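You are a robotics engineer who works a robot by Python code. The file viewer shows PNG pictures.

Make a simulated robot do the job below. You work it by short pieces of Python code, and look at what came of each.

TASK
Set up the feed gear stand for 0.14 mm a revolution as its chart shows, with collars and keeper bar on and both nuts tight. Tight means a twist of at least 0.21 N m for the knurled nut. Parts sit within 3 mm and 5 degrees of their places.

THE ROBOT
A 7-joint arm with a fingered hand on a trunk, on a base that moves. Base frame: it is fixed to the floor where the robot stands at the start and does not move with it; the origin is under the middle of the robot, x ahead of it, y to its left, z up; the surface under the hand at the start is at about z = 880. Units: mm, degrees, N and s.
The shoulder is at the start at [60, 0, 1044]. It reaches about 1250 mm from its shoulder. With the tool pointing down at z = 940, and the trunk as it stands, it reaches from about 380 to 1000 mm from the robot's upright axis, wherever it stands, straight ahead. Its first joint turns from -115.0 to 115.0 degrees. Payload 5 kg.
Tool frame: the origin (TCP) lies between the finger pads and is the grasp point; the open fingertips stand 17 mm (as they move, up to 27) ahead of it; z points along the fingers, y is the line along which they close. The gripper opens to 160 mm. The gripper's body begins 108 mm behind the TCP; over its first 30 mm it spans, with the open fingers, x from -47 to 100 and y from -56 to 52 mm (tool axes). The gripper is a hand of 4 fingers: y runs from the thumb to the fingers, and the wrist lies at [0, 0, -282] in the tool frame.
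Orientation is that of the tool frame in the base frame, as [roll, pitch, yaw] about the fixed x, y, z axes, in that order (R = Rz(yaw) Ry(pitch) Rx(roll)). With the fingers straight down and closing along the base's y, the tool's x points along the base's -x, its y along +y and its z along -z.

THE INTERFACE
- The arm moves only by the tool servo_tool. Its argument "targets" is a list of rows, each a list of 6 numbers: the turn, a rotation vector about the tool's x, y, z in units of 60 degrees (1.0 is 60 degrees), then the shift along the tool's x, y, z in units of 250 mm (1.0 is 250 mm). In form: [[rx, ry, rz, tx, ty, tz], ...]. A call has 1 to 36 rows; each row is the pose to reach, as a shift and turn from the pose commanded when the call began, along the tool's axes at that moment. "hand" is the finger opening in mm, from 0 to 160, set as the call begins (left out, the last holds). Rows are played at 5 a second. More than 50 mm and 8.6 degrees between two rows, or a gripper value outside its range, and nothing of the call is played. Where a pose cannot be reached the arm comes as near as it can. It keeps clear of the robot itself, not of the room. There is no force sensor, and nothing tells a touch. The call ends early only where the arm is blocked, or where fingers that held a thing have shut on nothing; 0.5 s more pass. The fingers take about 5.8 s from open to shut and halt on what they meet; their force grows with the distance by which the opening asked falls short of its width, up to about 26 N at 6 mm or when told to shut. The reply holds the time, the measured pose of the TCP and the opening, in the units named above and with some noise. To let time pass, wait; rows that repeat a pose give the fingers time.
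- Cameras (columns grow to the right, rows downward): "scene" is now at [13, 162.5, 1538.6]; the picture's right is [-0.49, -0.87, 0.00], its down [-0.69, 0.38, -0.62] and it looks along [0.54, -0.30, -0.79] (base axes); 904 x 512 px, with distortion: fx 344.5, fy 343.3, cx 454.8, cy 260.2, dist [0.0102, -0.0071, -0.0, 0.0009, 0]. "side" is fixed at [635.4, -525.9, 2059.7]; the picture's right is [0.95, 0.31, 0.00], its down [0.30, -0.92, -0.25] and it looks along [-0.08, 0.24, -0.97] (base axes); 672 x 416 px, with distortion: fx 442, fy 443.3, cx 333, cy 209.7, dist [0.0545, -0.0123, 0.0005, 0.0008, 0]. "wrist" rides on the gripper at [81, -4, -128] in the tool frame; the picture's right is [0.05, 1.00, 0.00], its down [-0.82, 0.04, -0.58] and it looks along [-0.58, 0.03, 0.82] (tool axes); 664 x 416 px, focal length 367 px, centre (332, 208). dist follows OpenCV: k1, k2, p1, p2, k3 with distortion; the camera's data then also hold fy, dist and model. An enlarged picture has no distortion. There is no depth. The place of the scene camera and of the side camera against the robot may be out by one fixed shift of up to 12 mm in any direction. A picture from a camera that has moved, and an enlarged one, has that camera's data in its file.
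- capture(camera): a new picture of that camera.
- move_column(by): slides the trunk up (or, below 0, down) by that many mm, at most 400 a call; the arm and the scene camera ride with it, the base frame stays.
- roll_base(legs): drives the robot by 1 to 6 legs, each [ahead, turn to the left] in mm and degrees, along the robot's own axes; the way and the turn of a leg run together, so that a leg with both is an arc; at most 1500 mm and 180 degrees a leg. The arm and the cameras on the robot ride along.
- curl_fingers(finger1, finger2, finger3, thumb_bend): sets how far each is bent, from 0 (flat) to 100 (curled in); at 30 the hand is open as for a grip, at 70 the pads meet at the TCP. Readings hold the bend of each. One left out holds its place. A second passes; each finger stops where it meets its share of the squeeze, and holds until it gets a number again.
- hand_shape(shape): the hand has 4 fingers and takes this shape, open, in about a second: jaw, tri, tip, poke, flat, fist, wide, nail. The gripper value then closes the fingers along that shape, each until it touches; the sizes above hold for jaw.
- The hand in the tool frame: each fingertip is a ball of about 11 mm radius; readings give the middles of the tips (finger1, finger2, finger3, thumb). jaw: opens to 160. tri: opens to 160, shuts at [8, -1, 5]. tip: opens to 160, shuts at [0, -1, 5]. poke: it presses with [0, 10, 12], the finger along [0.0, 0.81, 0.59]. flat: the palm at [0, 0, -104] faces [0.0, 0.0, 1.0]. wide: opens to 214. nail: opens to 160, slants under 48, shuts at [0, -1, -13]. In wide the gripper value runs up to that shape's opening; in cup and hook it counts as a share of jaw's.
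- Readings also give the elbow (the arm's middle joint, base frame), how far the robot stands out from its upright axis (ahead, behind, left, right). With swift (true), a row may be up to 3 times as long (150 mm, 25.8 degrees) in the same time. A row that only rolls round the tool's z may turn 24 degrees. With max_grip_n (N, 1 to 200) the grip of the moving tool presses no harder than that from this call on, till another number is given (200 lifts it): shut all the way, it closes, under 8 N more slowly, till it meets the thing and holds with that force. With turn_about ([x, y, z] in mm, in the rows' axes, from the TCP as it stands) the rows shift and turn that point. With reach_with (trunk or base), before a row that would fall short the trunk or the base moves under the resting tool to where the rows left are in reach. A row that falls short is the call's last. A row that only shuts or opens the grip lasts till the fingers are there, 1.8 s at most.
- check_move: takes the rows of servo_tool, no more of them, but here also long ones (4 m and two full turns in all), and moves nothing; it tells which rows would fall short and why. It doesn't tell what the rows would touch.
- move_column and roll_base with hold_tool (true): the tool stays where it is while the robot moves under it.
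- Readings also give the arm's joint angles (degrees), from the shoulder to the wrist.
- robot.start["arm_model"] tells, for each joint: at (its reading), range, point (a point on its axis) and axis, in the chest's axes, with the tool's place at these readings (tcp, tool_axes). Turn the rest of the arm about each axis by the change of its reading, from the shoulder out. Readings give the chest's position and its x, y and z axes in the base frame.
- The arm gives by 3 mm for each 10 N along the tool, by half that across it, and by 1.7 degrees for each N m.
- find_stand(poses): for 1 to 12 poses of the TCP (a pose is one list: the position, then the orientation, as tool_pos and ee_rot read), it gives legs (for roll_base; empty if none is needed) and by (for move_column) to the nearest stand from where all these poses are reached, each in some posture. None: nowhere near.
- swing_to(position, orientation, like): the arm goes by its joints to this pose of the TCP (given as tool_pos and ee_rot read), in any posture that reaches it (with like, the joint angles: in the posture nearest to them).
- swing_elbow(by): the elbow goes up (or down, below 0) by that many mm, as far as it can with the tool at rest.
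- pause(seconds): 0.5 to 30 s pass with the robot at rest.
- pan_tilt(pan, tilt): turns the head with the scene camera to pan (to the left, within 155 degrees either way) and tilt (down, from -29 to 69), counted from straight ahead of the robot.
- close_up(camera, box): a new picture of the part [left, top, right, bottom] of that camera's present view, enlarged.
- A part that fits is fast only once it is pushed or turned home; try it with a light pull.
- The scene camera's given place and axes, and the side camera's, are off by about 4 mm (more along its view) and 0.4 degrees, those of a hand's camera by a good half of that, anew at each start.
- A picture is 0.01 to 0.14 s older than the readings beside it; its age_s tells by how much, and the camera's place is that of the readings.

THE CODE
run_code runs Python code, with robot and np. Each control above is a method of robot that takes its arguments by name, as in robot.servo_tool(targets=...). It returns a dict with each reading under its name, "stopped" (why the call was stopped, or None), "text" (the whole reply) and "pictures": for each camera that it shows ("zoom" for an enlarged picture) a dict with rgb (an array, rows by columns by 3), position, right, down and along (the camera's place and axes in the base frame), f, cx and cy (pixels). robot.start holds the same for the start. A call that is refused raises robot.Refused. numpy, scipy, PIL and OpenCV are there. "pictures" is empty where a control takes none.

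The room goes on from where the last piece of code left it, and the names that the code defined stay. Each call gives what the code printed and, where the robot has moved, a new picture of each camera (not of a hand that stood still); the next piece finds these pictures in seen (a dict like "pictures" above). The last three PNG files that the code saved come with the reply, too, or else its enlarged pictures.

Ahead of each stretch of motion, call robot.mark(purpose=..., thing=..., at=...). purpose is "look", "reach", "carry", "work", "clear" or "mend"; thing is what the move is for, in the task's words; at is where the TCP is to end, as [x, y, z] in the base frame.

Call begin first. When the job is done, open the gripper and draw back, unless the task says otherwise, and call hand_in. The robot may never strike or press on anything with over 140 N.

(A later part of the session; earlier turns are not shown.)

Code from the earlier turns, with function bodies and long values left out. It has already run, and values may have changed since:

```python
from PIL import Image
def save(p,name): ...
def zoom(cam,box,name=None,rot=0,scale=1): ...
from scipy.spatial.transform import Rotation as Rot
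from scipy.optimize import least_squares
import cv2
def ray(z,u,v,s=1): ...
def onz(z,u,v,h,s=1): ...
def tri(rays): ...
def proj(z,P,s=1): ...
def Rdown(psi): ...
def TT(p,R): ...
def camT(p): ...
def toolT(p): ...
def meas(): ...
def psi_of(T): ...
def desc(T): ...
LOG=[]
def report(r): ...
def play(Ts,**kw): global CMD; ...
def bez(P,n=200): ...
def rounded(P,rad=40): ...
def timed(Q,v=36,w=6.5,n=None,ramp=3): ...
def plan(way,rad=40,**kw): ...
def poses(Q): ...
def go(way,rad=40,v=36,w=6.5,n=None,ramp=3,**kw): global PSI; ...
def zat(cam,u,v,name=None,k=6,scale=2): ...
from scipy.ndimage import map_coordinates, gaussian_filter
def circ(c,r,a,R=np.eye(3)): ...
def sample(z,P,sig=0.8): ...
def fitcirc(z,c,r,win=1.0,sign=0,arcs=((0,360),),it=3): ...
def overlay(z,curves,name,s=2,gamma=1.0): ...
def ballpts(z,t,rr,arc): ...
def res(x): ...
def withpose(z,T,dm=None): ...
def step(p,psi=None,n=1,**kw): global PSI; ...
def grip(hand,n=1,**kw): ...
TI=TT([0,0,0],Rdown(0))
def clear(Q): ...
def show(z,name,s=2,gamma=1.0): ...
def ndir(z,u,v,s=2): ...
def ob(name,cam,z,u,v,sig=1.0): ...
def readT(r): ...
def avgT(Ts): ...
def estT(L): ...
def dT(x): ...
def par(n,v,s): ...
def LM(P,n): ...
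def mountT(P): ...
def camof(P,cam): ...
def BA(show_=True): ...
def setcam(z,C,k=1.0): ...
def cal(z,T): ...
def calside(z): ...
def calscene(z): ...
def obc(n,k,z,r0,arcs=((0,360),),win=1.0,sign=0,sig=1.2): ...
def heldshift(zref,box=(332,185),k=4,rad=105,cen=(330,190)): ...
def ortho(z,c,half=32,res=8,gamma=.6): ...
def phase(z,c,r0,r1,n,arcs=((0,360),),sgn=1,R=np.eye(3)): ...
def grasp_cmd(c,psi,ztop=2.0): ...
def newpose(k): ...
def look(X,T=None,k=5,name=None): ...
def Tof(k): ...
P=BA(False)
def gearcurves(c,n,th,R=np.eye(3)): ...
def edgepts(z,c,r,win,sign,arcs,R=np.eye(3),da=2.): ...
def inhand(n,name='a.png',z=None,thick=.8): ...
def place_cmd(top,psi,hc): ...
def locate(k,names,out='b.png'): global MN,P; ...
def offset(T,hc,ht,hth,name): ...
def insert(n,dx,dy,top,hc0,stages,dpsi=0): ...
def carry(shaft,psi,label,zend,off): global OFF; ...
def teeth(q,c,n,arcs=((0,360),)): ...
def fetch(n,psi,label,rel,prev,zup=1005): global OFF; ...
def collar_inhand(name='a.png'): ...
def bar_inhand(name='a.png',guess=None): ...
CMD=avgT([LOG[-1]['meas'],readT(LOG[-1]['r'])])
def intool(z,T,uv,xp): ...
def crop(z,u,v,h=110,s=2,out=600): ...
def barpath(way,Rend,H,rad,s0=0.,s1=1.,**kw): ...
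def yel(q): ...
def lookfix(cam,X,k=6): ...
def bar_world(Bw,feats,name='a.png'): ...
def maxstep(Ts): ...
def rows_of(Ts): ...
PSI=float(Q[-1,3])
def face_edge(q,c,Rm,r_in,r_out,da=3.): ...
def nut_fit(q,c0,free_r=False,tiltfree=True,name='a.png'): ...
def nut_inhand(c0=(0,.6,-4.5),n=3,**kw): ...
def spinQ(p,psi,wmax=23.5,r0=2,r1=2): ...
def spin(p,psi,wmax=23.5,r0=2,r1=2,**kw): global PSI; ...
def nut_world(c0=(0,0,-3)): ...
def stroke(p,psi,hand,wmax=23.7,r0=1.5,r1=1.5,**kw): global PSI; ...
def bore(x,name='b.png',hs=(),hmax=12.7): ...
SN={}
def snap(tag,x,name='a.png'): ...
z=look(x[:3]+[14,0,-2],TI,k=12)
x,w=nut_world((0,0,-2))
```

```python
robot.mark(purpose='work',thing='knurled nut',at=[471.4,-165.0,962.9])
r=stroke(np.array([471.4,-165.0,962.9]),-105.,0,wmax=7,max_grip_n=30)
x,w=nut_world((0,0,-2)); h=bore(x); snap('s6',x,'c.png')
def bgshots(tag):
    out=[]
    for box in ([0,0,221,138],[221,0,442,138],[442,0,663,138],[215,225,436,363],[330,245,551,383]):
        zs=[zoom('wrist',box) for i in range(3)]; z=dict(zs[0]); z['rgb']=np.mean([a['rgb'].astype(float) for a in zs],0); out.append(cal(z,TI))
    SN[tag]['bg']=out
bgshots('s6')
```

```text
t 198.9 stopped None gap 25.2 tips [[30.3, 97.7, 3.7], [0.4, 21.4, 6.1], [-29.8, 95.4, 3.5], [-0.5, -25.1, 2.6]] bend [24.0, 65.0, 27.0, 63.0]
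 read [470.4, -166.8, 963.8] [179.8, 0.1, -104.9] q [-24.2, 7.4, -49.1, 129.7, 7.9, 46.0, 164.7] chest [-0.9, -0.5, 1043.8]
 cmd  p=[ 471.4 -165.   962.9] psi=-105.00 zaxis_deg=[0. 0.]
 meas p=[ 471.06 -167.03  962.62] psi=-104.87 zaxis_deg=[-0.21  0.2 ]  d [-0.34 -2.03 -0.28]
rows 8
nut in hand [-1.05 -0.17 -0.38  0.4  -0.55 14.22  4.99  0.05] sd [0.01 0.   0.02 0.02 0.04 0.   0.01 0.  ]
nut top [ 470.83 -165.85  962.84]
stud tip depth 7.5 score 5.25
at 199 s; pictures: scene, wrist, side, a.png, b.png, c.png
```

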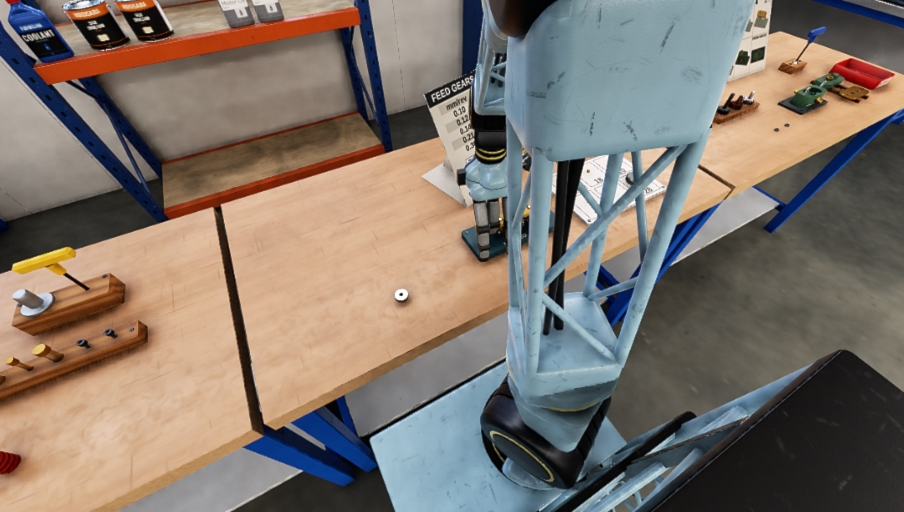

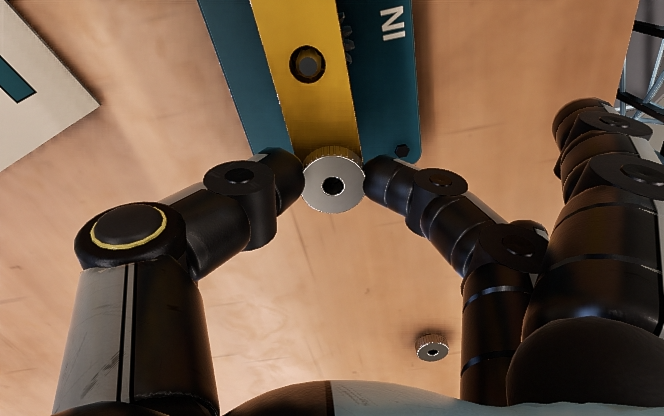

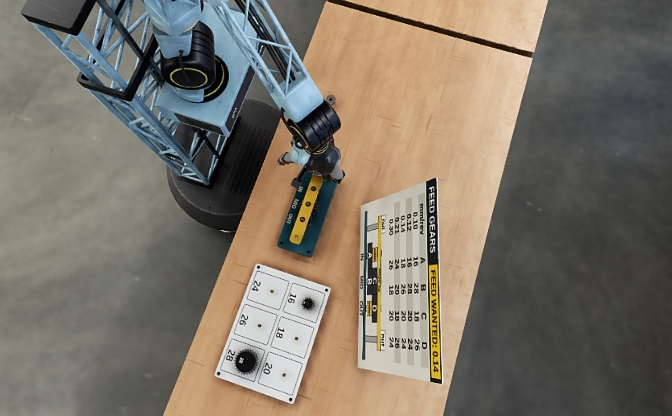

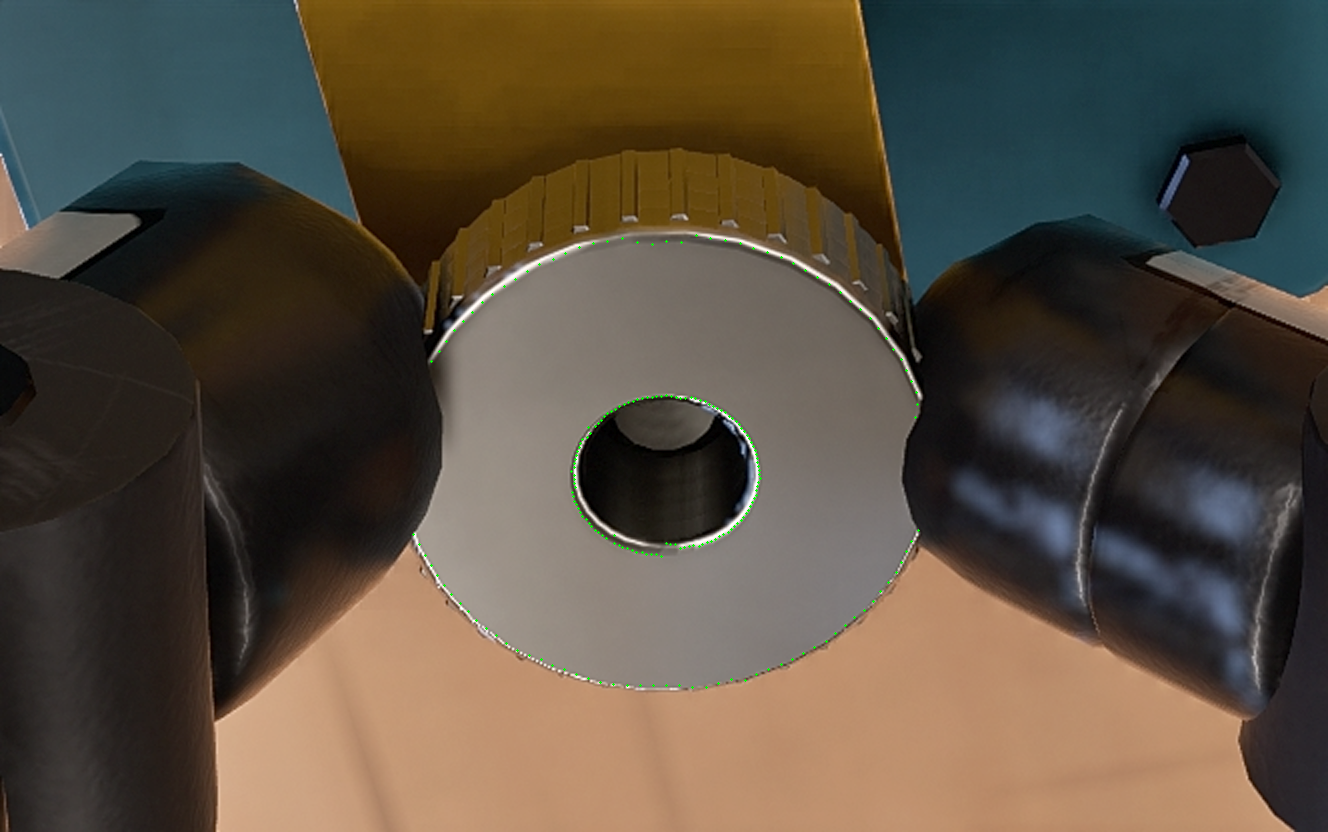

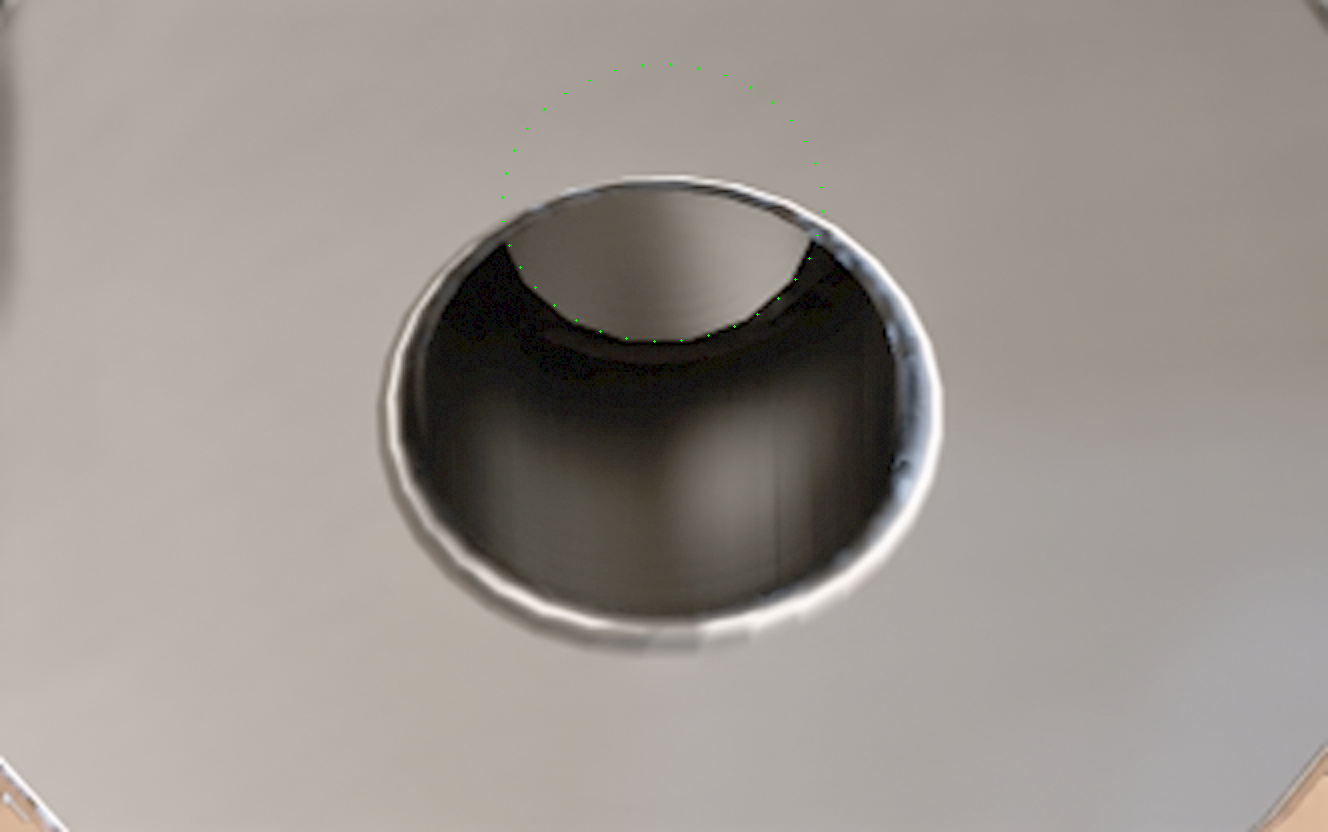

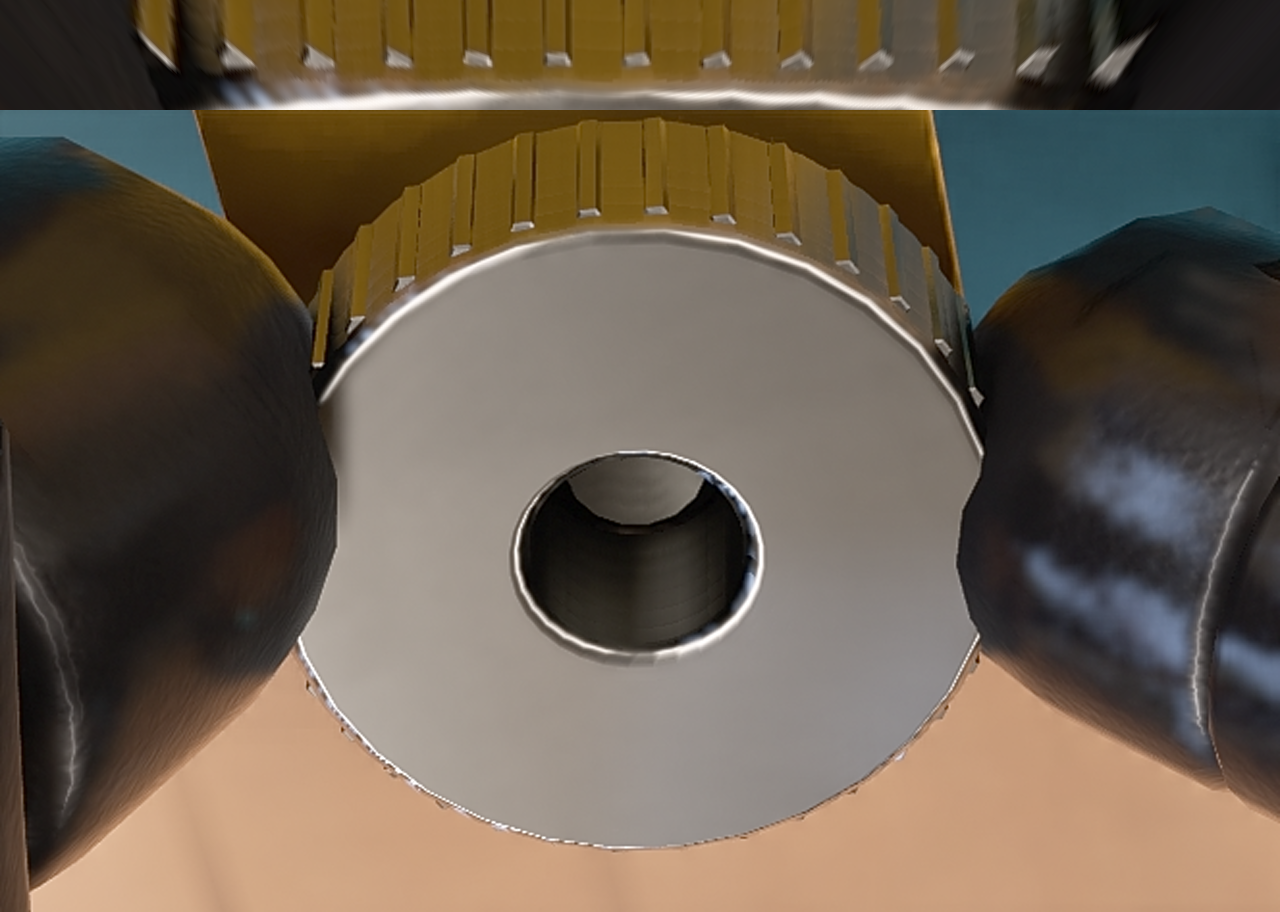

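```python
r=step(CMD[:3,3],-110.,n=1)
x,w=nut_world((0,0,-1)); snap('s7',x,'c.png'); bgshots('s7')
```

```text
t 199.4 stopped None gap 25.2 tips [[30.3, 97.7, 3.7], [0.4, 21.4, 6.1], [-29.8, 95.4, 3.5], [-0.5, -25.1, 2.6]] bend [24.0, 65.0, 27.0, 63.0]
 read [471.4, -166.7, 961.9] [179.8, 0.1, -109.8] q [-24.8, 7.4, -49.7, 129.8, 7.8, 45.8, 169.7] chest [-0.9, -0.6, 1043.7]
 cmd  p=[ 471.4 -165.   962.9] psi=-110.00 zaxis_deg=[0. 0.]
 meas p=[ 472.23 -167.09  962.52] psi=-109.72 zaxis_deg=[-0.11  0.05]  d [ 0.83 -2.09 -0.38]
nut in hand [-1.95 -0.1  -0.17  0.72 -0.41 14.22  5.08  0.04] sd [0.01 0.   0.03 0.02 0.07 0.   0.   0.  ]
nut top [ 472.38 -165.03  962.04]
at 199 s; pictures: scene, wrist, side, a.png, c.png
```

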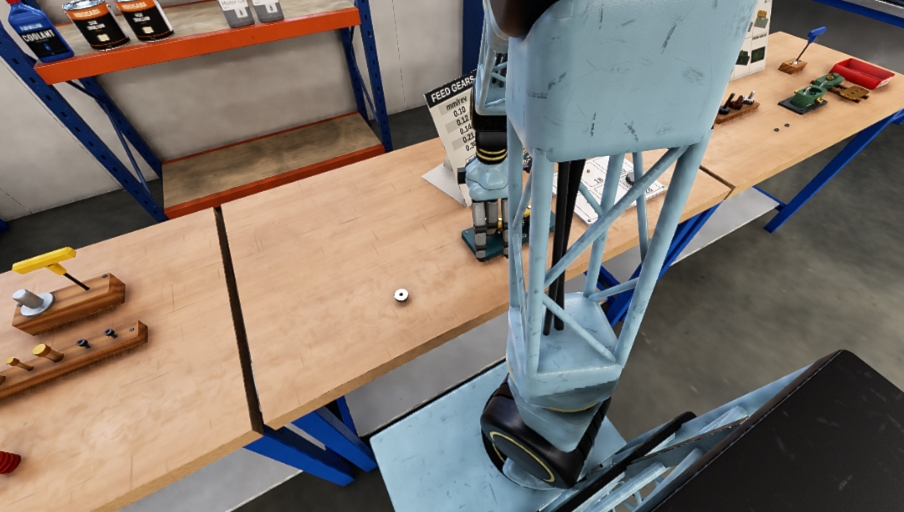

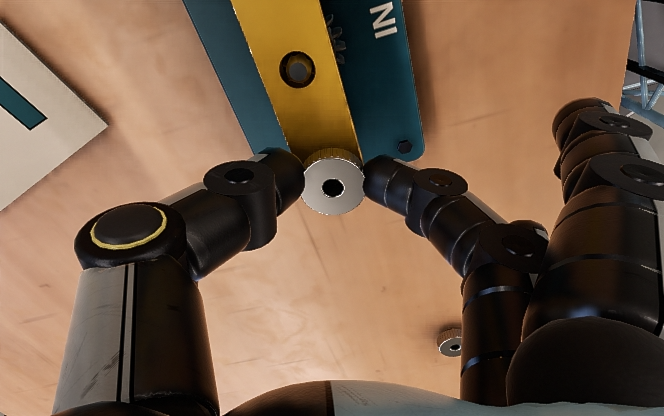

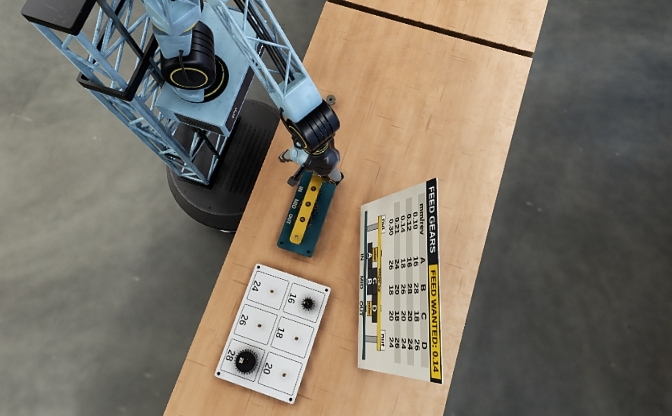

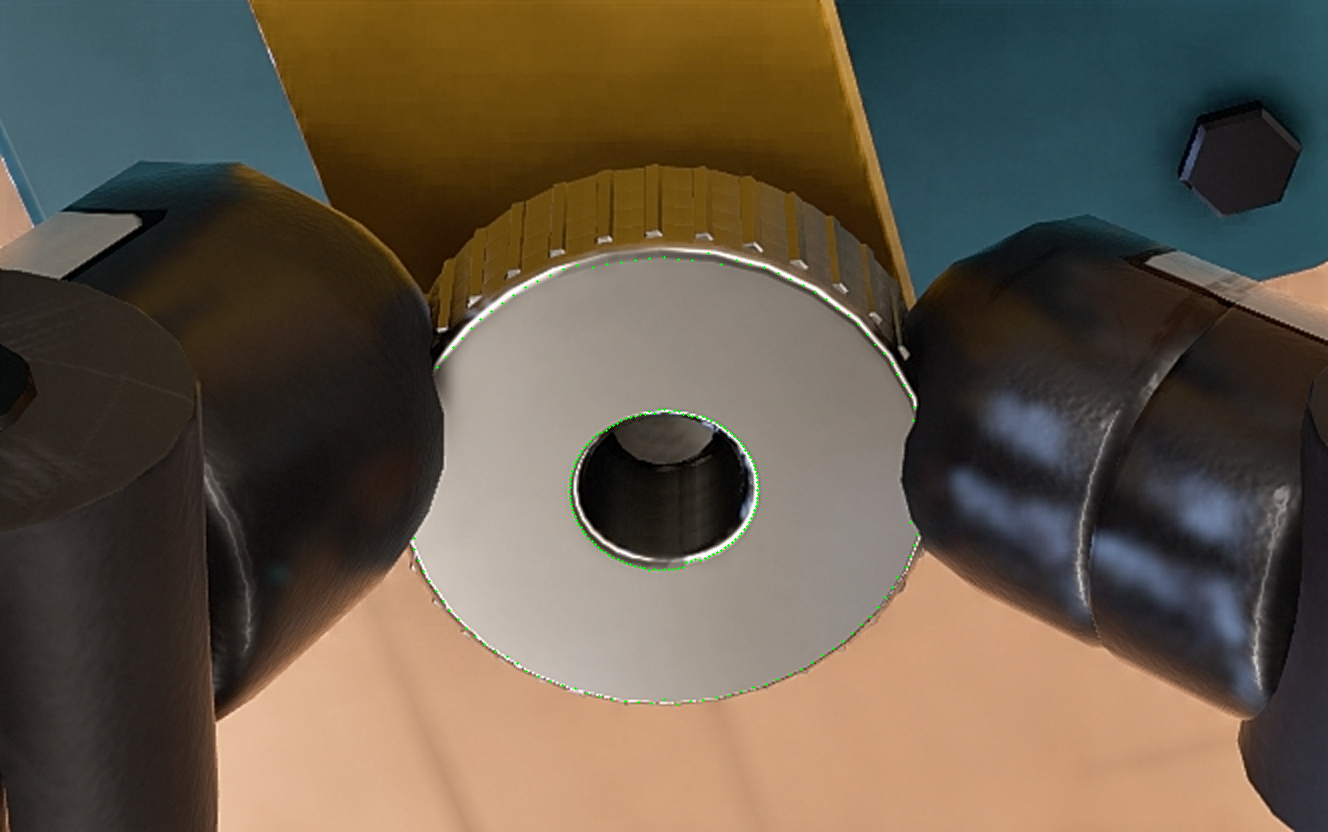

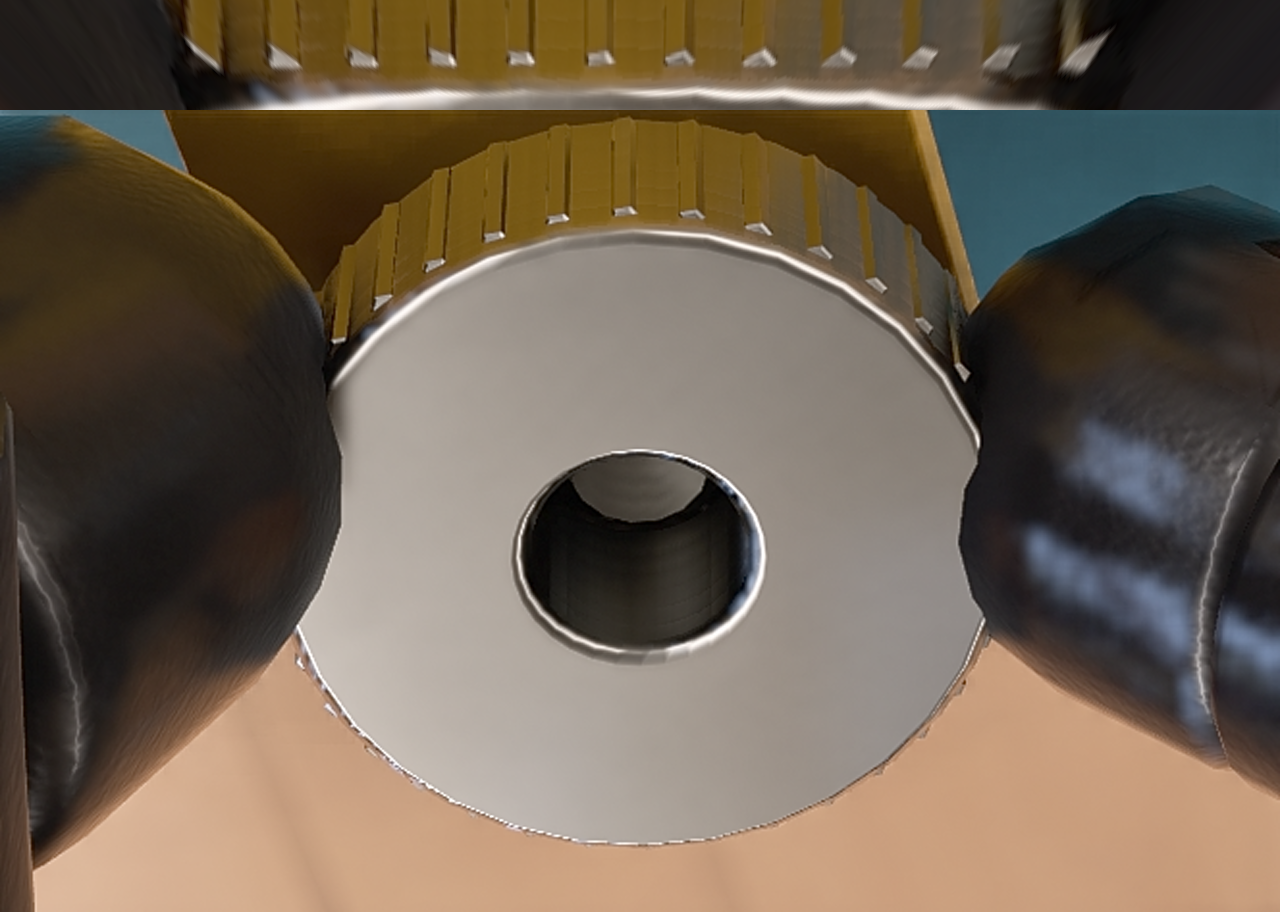

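```python
robot.mark(purpose='clear',thing='knurled nut',at=[float(v) for v in CMD[:3,3]])
r=grip(39)
x,w=nut_world((0,0,-1)); snap('o7',x,'c.png'); bgshots('o7')
def springback(a,b,Tw,name='b.png'):
    # Tw: tool pose (world) of shot a; returns the motion of the tool from a to b in the TI frame
    W=Tw@np.diag([1.,-1,-1,1]); M=[]; tiles=[]
    for qa,qb in zip(SN[a]['bg'],SN[b]['bg']):
        def pre(q):
            gI=np.log(q['rgb'].sum(-1)+30); gI=gaussian_filter(gI,1.2)-gaussian_filter(gI,12); return np.clip(128+900*gI/(1+5*np.abs(gI)),0,255).astype(np.uint8)
        A,B=pre(qa),pre(qb)
        pa=cv2.goodFeaturesToTrack(A,250,.0005,14,blockSize=15); kw=dict(winSize=(35,35),maxLevel=3)
        pb,st,_=cv2.calcOpticalFlowPyrLK(A,B,pa,None,**kw); pc,st2,_=cv2.calcOpticalFlowPyrLK(B,A,pb,None,**kw)
        im=qa['rgb'].astype(np.uint8).copy()
        for u,v,w_,s in zip(pa[:,0],pb[:,0],pc[:,0],(st&st2)[:,0]):
            if not s or np.linalg.norm(u-w_)>.3 or min(u.min(),v.min())<20 or max(u[0],v[0])>644 or max(u[1],v[1])>396: continue
            pt=qa['rgb'][int(u[1])-19:int(u[1])+20,int(u[0])-19:int(u[0])+20].reshape(-1,3)
            wood=((pt[:,0]>pt[:,2]*1.25)&(pt[:,2]>.4*pt[:,0])&(pt[:,0]>90)).mean(); teal=((pt[:,2]>pt[:,0]*1.4)&(pt[:,2]>35)).mean(); yel=((pt[:,2]<.35*pt[:,0])&(pt[:,0]>60)).mean()
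            if wood>.99: h=880
            elif teal>.4 and wood<.02 and yel<.01 and (pt.min(1)>110).mean()>.05: h=900
            else: continue
            o,d=ray(qa,u[0]+.5,u[1]+.5); ow=(W@np.r_[o,1])[:3]; dw=W[:3,:3]@d; X=o+d*(h-ow[2])/dw[2]
            M.append((X,qb,v+.5)); cv2.line(im,tuple(int(t) for t in u),tuple(int(t) for t in v),(0,255,0) if h==880 else (255,0,0),1)
        tiles.append(im[:415,:660])
    def rs(y):
        Rm=Rot.from_rotvec(np.radians(y[3:])).as_matrix(); return np.concatenate([proj(q,Rm.T@(X-y[:3]))-v for X,q,v in M])
    f=least_squares(rs,np.zeros(6),loss='soft_l1'); f=least_squares(rs,f.x,loss='cauchy',f_scale=.2)
    sd=np.sqrt(np.diag(np.linalg.inv(f.jac.T@f.jac)))*1.5*np.median(np.abs(f.fun))
    print(a,'->',b,len(M),'shift',[round(t,2) for t in f.x[:3]],'turn',[round(t,3) for t in f.x[3:]],'sd yaw',round(sd[5],3),'res',np.median(np.abs(f.fun)).round(2))
    Image.fromarray(np.concatenate([np.concatenate(tiles[:3],1),np.concatenate(tiles[3:]+[0*tiles[0]],1)],0)).save(name); return f.x
y=springback('s7','o7',estT(SN['s7']['L']))
```

```text
t 200.9 stopped None gap 41.1 tips [[30.2, 120.3, -10.9], [-0.4, 30.0, 5.8], [-30.6, 124.1, -14.3], [0.2, -32.4, 3.8]] bend [4.0, 60.0, 2.0, 60.0]
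 read [471.9, -164.8, 963.3] [-180.0, 0.2, -110.0] q [-25.0, 7.3, -49.7, 129.8, 7.8, 45.8, 170.0] chest [-0.9, -0.3, 1043.8]
 cmd  p=[ 471.4 -165.   962.9] psi=-110.00 zaxis_deg=[0. 0.]
 meas p=[ 471.86 -165.59  963.86] psi=-109.84 zaxis_deg=[-0.07  0.07]  d [ 0.46 -0.59  0.96]
nut in hand [-0.08 -0.55 -0.95  0.9  -0.11 14.22  5.08  0.06] sd [0.03 0.   0.05 0.01 0.11 0.   0.   0.  ]
nut top [ 471.39 -164.93  962.63]
s7 -> o7 199 shift [np.float64(-2.04), np.float64(0.43), np.float64(0.69)] turn [np.float64(-0.096), np.float64(0.035), np.float64(-0.496)] sd yaw 0.011 res 0.3
at 201 s; pictures: scene, wrist, side, a.png, c.png, b.png
```

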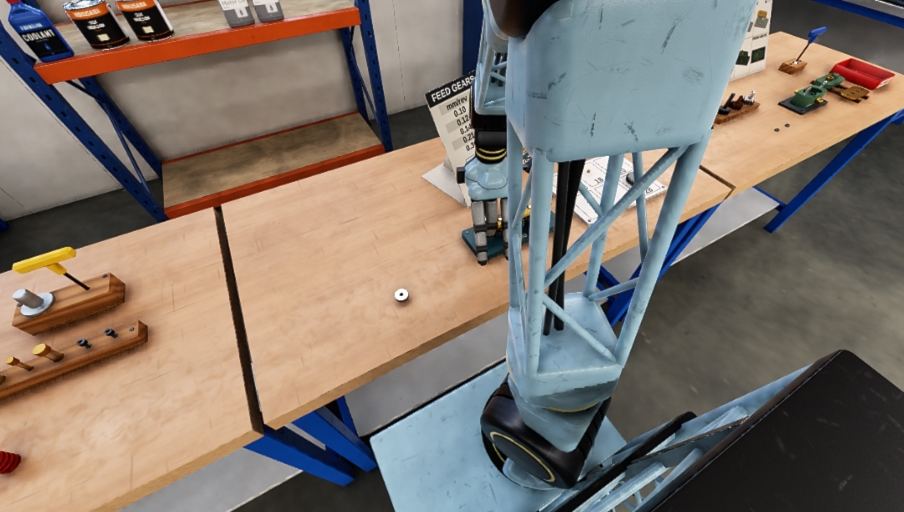

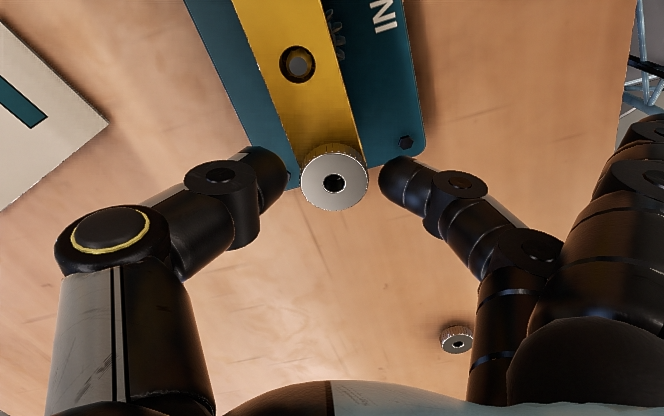

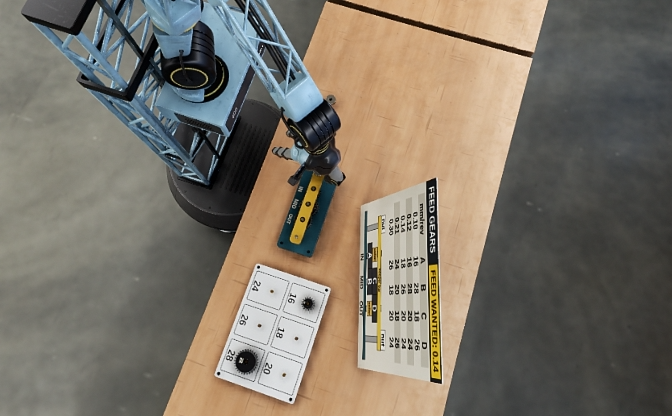

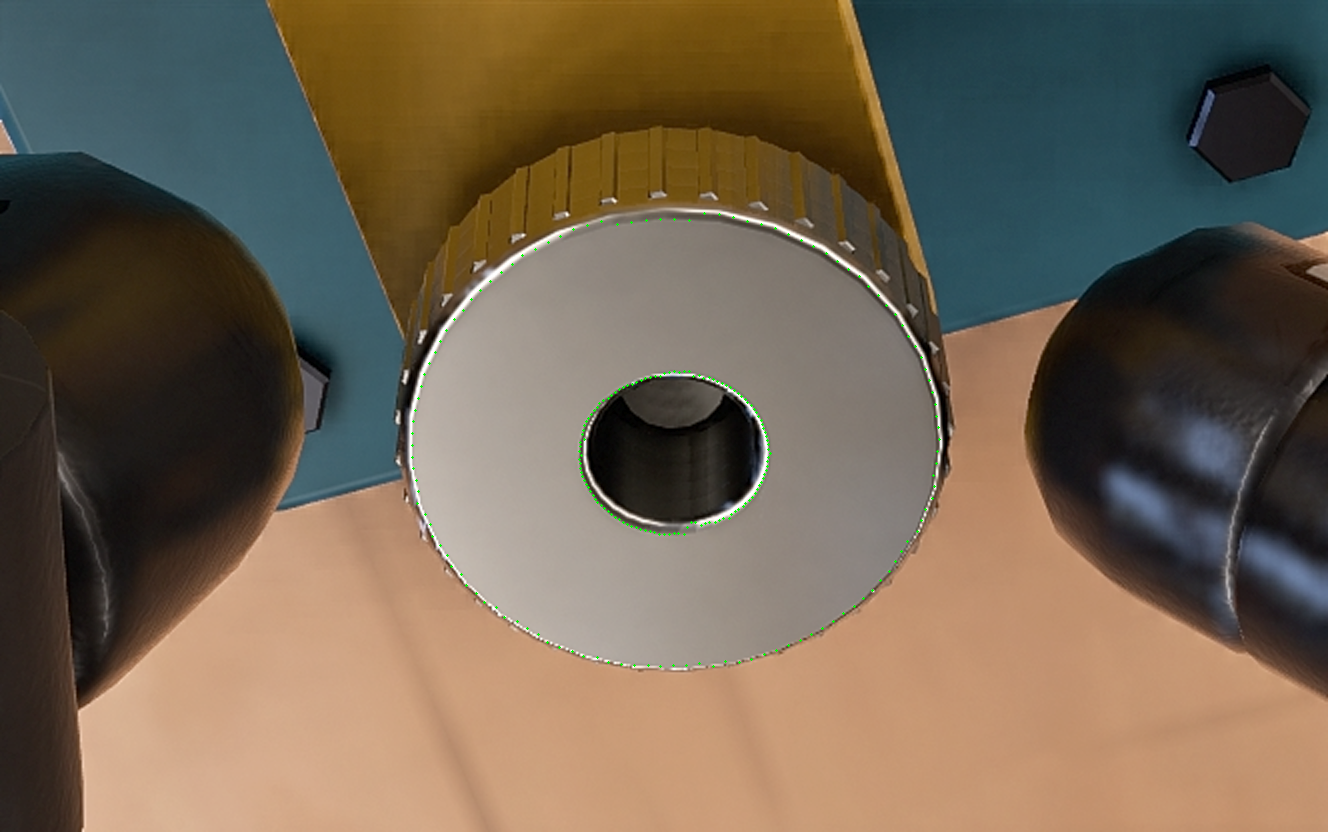

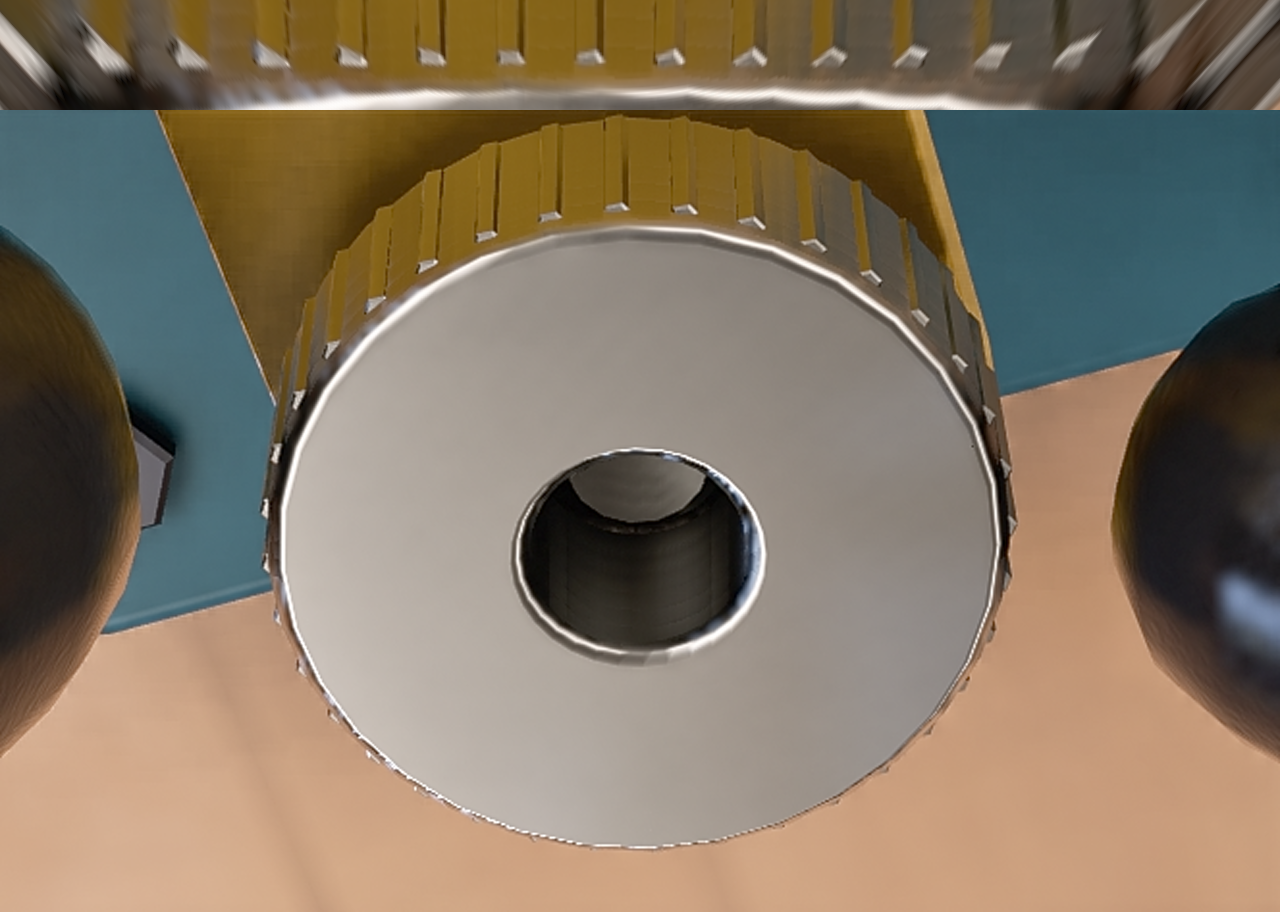

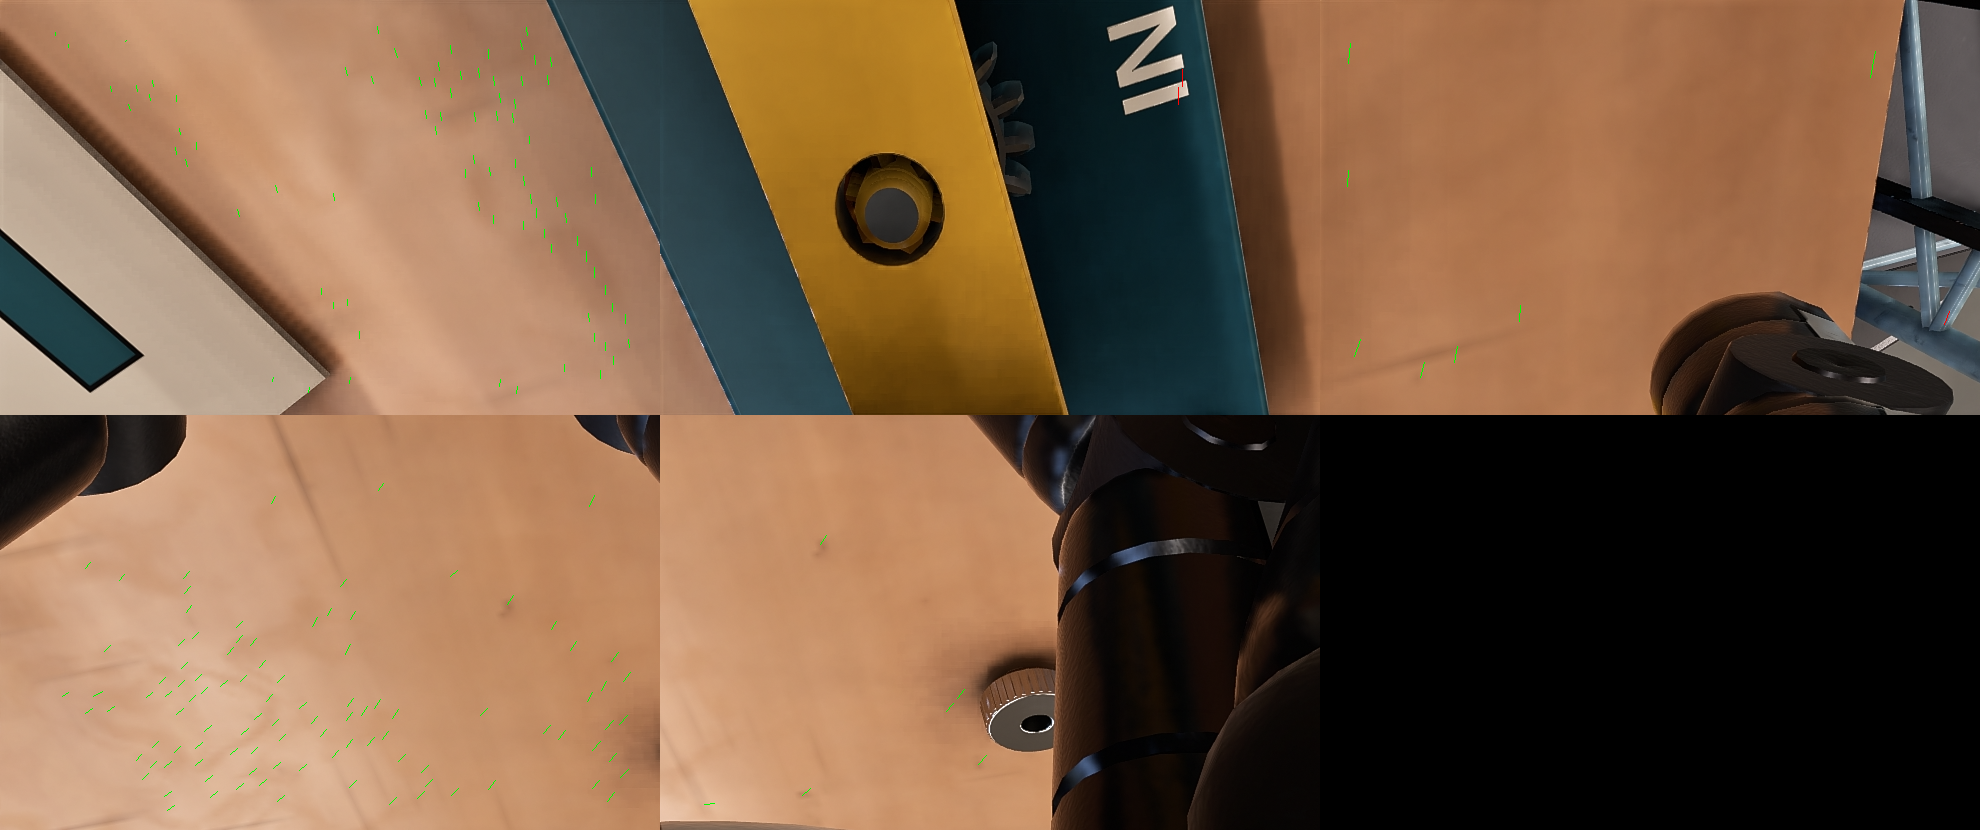

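```python
print([k for k in SN['s7']['q'] if k!='rgb'])
for t in SN: print(t,SN[t]['q'].get('age_s'),SN[t]['psi'])
print(robot.close_up(camera='wrist',box=[0,0,221,138])['text'])
AM=robot.start['arm_model']
def FK(qq):
    T=np.eye(4)
    for a,p_,q0,qi in zip(AM['axis'],AM['point'],AM['at'],qq):
        a=np.array(a)/np.linalg.norm(a); Rm=Rot.from_rotvec(a*np.radians(qi-q0)).as_matrix(); T=T@TT(np.array(p_)-Rm@p_,Rm)
    return T@TT(AM['tcp'],np.array(AM['tool_axes']).T)
for L in LOG[-17:]:
    T=FK(L['r']['joint angles']); ps=psi_of(L['cmd']); wr=lambda a:(a+180)%360-180
    print(L['r']['time'],round(ps),'gap',L['r']['finger_gap'],'FK yaw err',round(wr(psi_of(T)-ps),2),'read',round(wr(L['r']['ee_rot'][2]-ps),2),'meas',round(wr(psi_of(L['meas'])-ps),2),'FK pos err',(T[:3,3]+L['r']['chest position']-L['cmd'][:3,3]).round(1))
```

```text
['position', 'right', 'down', 'along', 'f', 'cx', 'cy', 'age_s']
s4 0.092 -108.0
o5 0.092 233.0
s5 0.094 -80.0
o6 0.099 -72.0
s6 0.087 -105.0
s7 0.088 -110.0
o7 0.091 -110.0
3.00 times; it has an f, cx and cy of its own
139.0 100 gap 40.7 FK yaw err -0.01 read 0.0 meas 0.01 FK pos err [-0.5  0.6  0.9]
139.7 100 gap 28.1 FK yaw err -0.01 read -0.1 meas 0.01 FK pos err [-0.   0.7  0.7]
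144.4 -134 gap 26.0 FK yaw err 0.16 read 0.1 meas 0.15 FK pos err [-0.7  0.1 -0.1]
145.5 -134 gap 25.6 FK yaw err 0.08 read 0.1 meas 0.1 FK pos err [-1.7 -1.2  1. ]
149.8 -102 gap 25.8 FK yaw err -0.44 read -0.4 meas -0.36 FK pos err [-1.2 -0.8  0.9]
155.2 -132 gap 36.7 FK yaw err 0.44 read 0.4 meas 0.37 FK pos err [-1.5 -0.  -0.7]
160.8 -104 gap 25.2 FK yaw err 0.15 read 0.2 meas 0.19 FK pos err [-1.  -0.  -0.2]
166.4 -132 gap 35.0 FK yaw err 0.07 read -0.0 meas 0.07 FK pos err [-1.5  0.2  0.6]
171.9 -104 gap 24.5 FK yaw err -0.06 read 0.0 meas -0.05 FK pos err [-1.6 -0.8 -0. ]
177.4 -127 gap 36.5 FK yaw err 0.06 read 0.2 meas 0.05 FK pos err [-1.  -0.5  0.4]
183.2 -108 gap 26.5 FK yaw err 0.13 read 0.3 meas 0.17 FK pos err [-1.3 -0.8 -0. ]
188.8 -127 gap 35.7 FK yaw err -0.03 read 0.0 meas 0.06 FK pos err [-0.8 -0.1  0.6]
193.7 -80 gap 26.1 FK yaw err 0.11 read 0.0 meas 0.13 FK pos err [-1.3 -0.9  1.4]
196.3 -72 gap 35.5 FK yaw err 0.04 read 0.0 meas 0.0 FK pos err [-1.6  0.3 -0.4]
198.9 -105 gap 25.2 FK yaw err 0.11 read 0.1 meas 0.13 FK pos err [-1.8 -2.  -0.4]
199.4 -110 gap 25.2 FK yaw err 0.18 read 0.2 meas 0.28 FK pos err [-2.  -2.6 -0.7]
200.9 -110 gap 41.1 FK yaw err 0.08 read 0.0 meas 0.16 FK pos err [-1.3 -0.8 -0.1]
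at 201 s; pictures: 726_zoom.png
```

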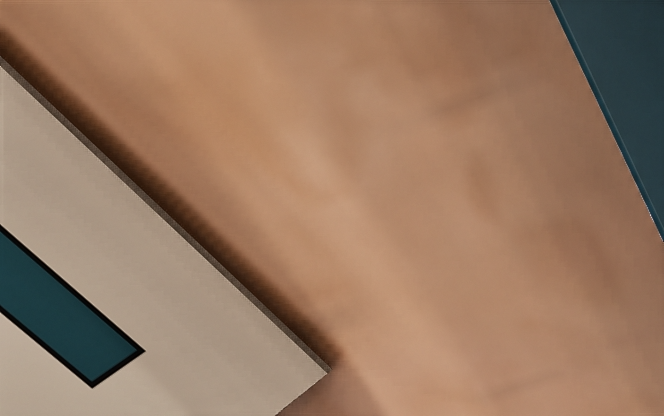

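```python
n2=LM(P,'nut2'); print(n2,LM(P,'nut1'))
g=np.array([n2[0]+.2,n2[1]-.1,899.0])
way=[[CMD[0,3],CMD[1,3],1005,PSI+4],[g[0],g[1],975,72.],[*g,80.]]
robot.mark(purpose='reach',thing='second knurled nut',at=[float(v) for v in g])
for wv in (13.,8.):
    Q=plan(way,rad=[18,45],v=24,w=wv,ramp=3); c=robot.check_move(targets=rows_of(poses(Q))); print(len(Q),clear(Q),c['text'])
    assert 'every row is in reach' in c['text']
    try:
        r=go(way,rad=[18,45],v=24,w=wv,ramp=3); break
    except robot.Refused as e: print('refused',e)
x,q=nut_inhand((0,0,-4.5)); snap('t2',x,'c.png')
```

```text
[423.5   73.98 894.78] [426.07   9.32 894.78]
20 76.21587565510498 every row is in reach
fingertips at the last pose, as now bent (base frame): [[547.0, 82.0, 910.0], [453.0, 69.0, 893.0], [541.0, 23.0, 913.0], [391.0, 79.0, 895.0]]
refused row 4 steps farther than a row can; nothing moved
28 76.23177210438226 every row is in reach
fingertips at the last pose, as now bent (base frame): [[547.0, 82.0, 910.0], [453.0, 69.0, 893.0], [541.0, 23.0, 913.0], [391.0, 79.0, 895.0]]
t 206.8 stopped None gap 41.1 tips [[29.9, 122.5, -12.1], [-0.4, 30.0, 5.8], [-30.1, 124.7, -14.4], [0.2, -32.4, 3.8]] bend [3.0, 60.0, 1.0, 60.0]
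 read [422.7, 75.0, 901.2] [-179.9, 0.1, 80.0] q [-29.9, 4.1, -19.1, 142.1, 2.5, 34.1, 18.9] chest [-0.9, -0.2, 1043.8]
 cmd  p=[423.7   73.88 899.  ] psi=80.00 zaxis_deg=[0. 0.]
 meas p=[424.13  73.81 900.31] psi=79.92 zaxis_deg=[-0.15 -0.06]  d [ 0.43 -0.06  1.31]
nut in hand [ 0.33 -0.64 -5.38 -0.59  0.58 14.22  4.97  0.05] sd [0.01 0.   0.03 0.02 0.01 0.   0.   0.  ]
at 207 s; pictures: scene, wrist, side, a.png, c.png
```

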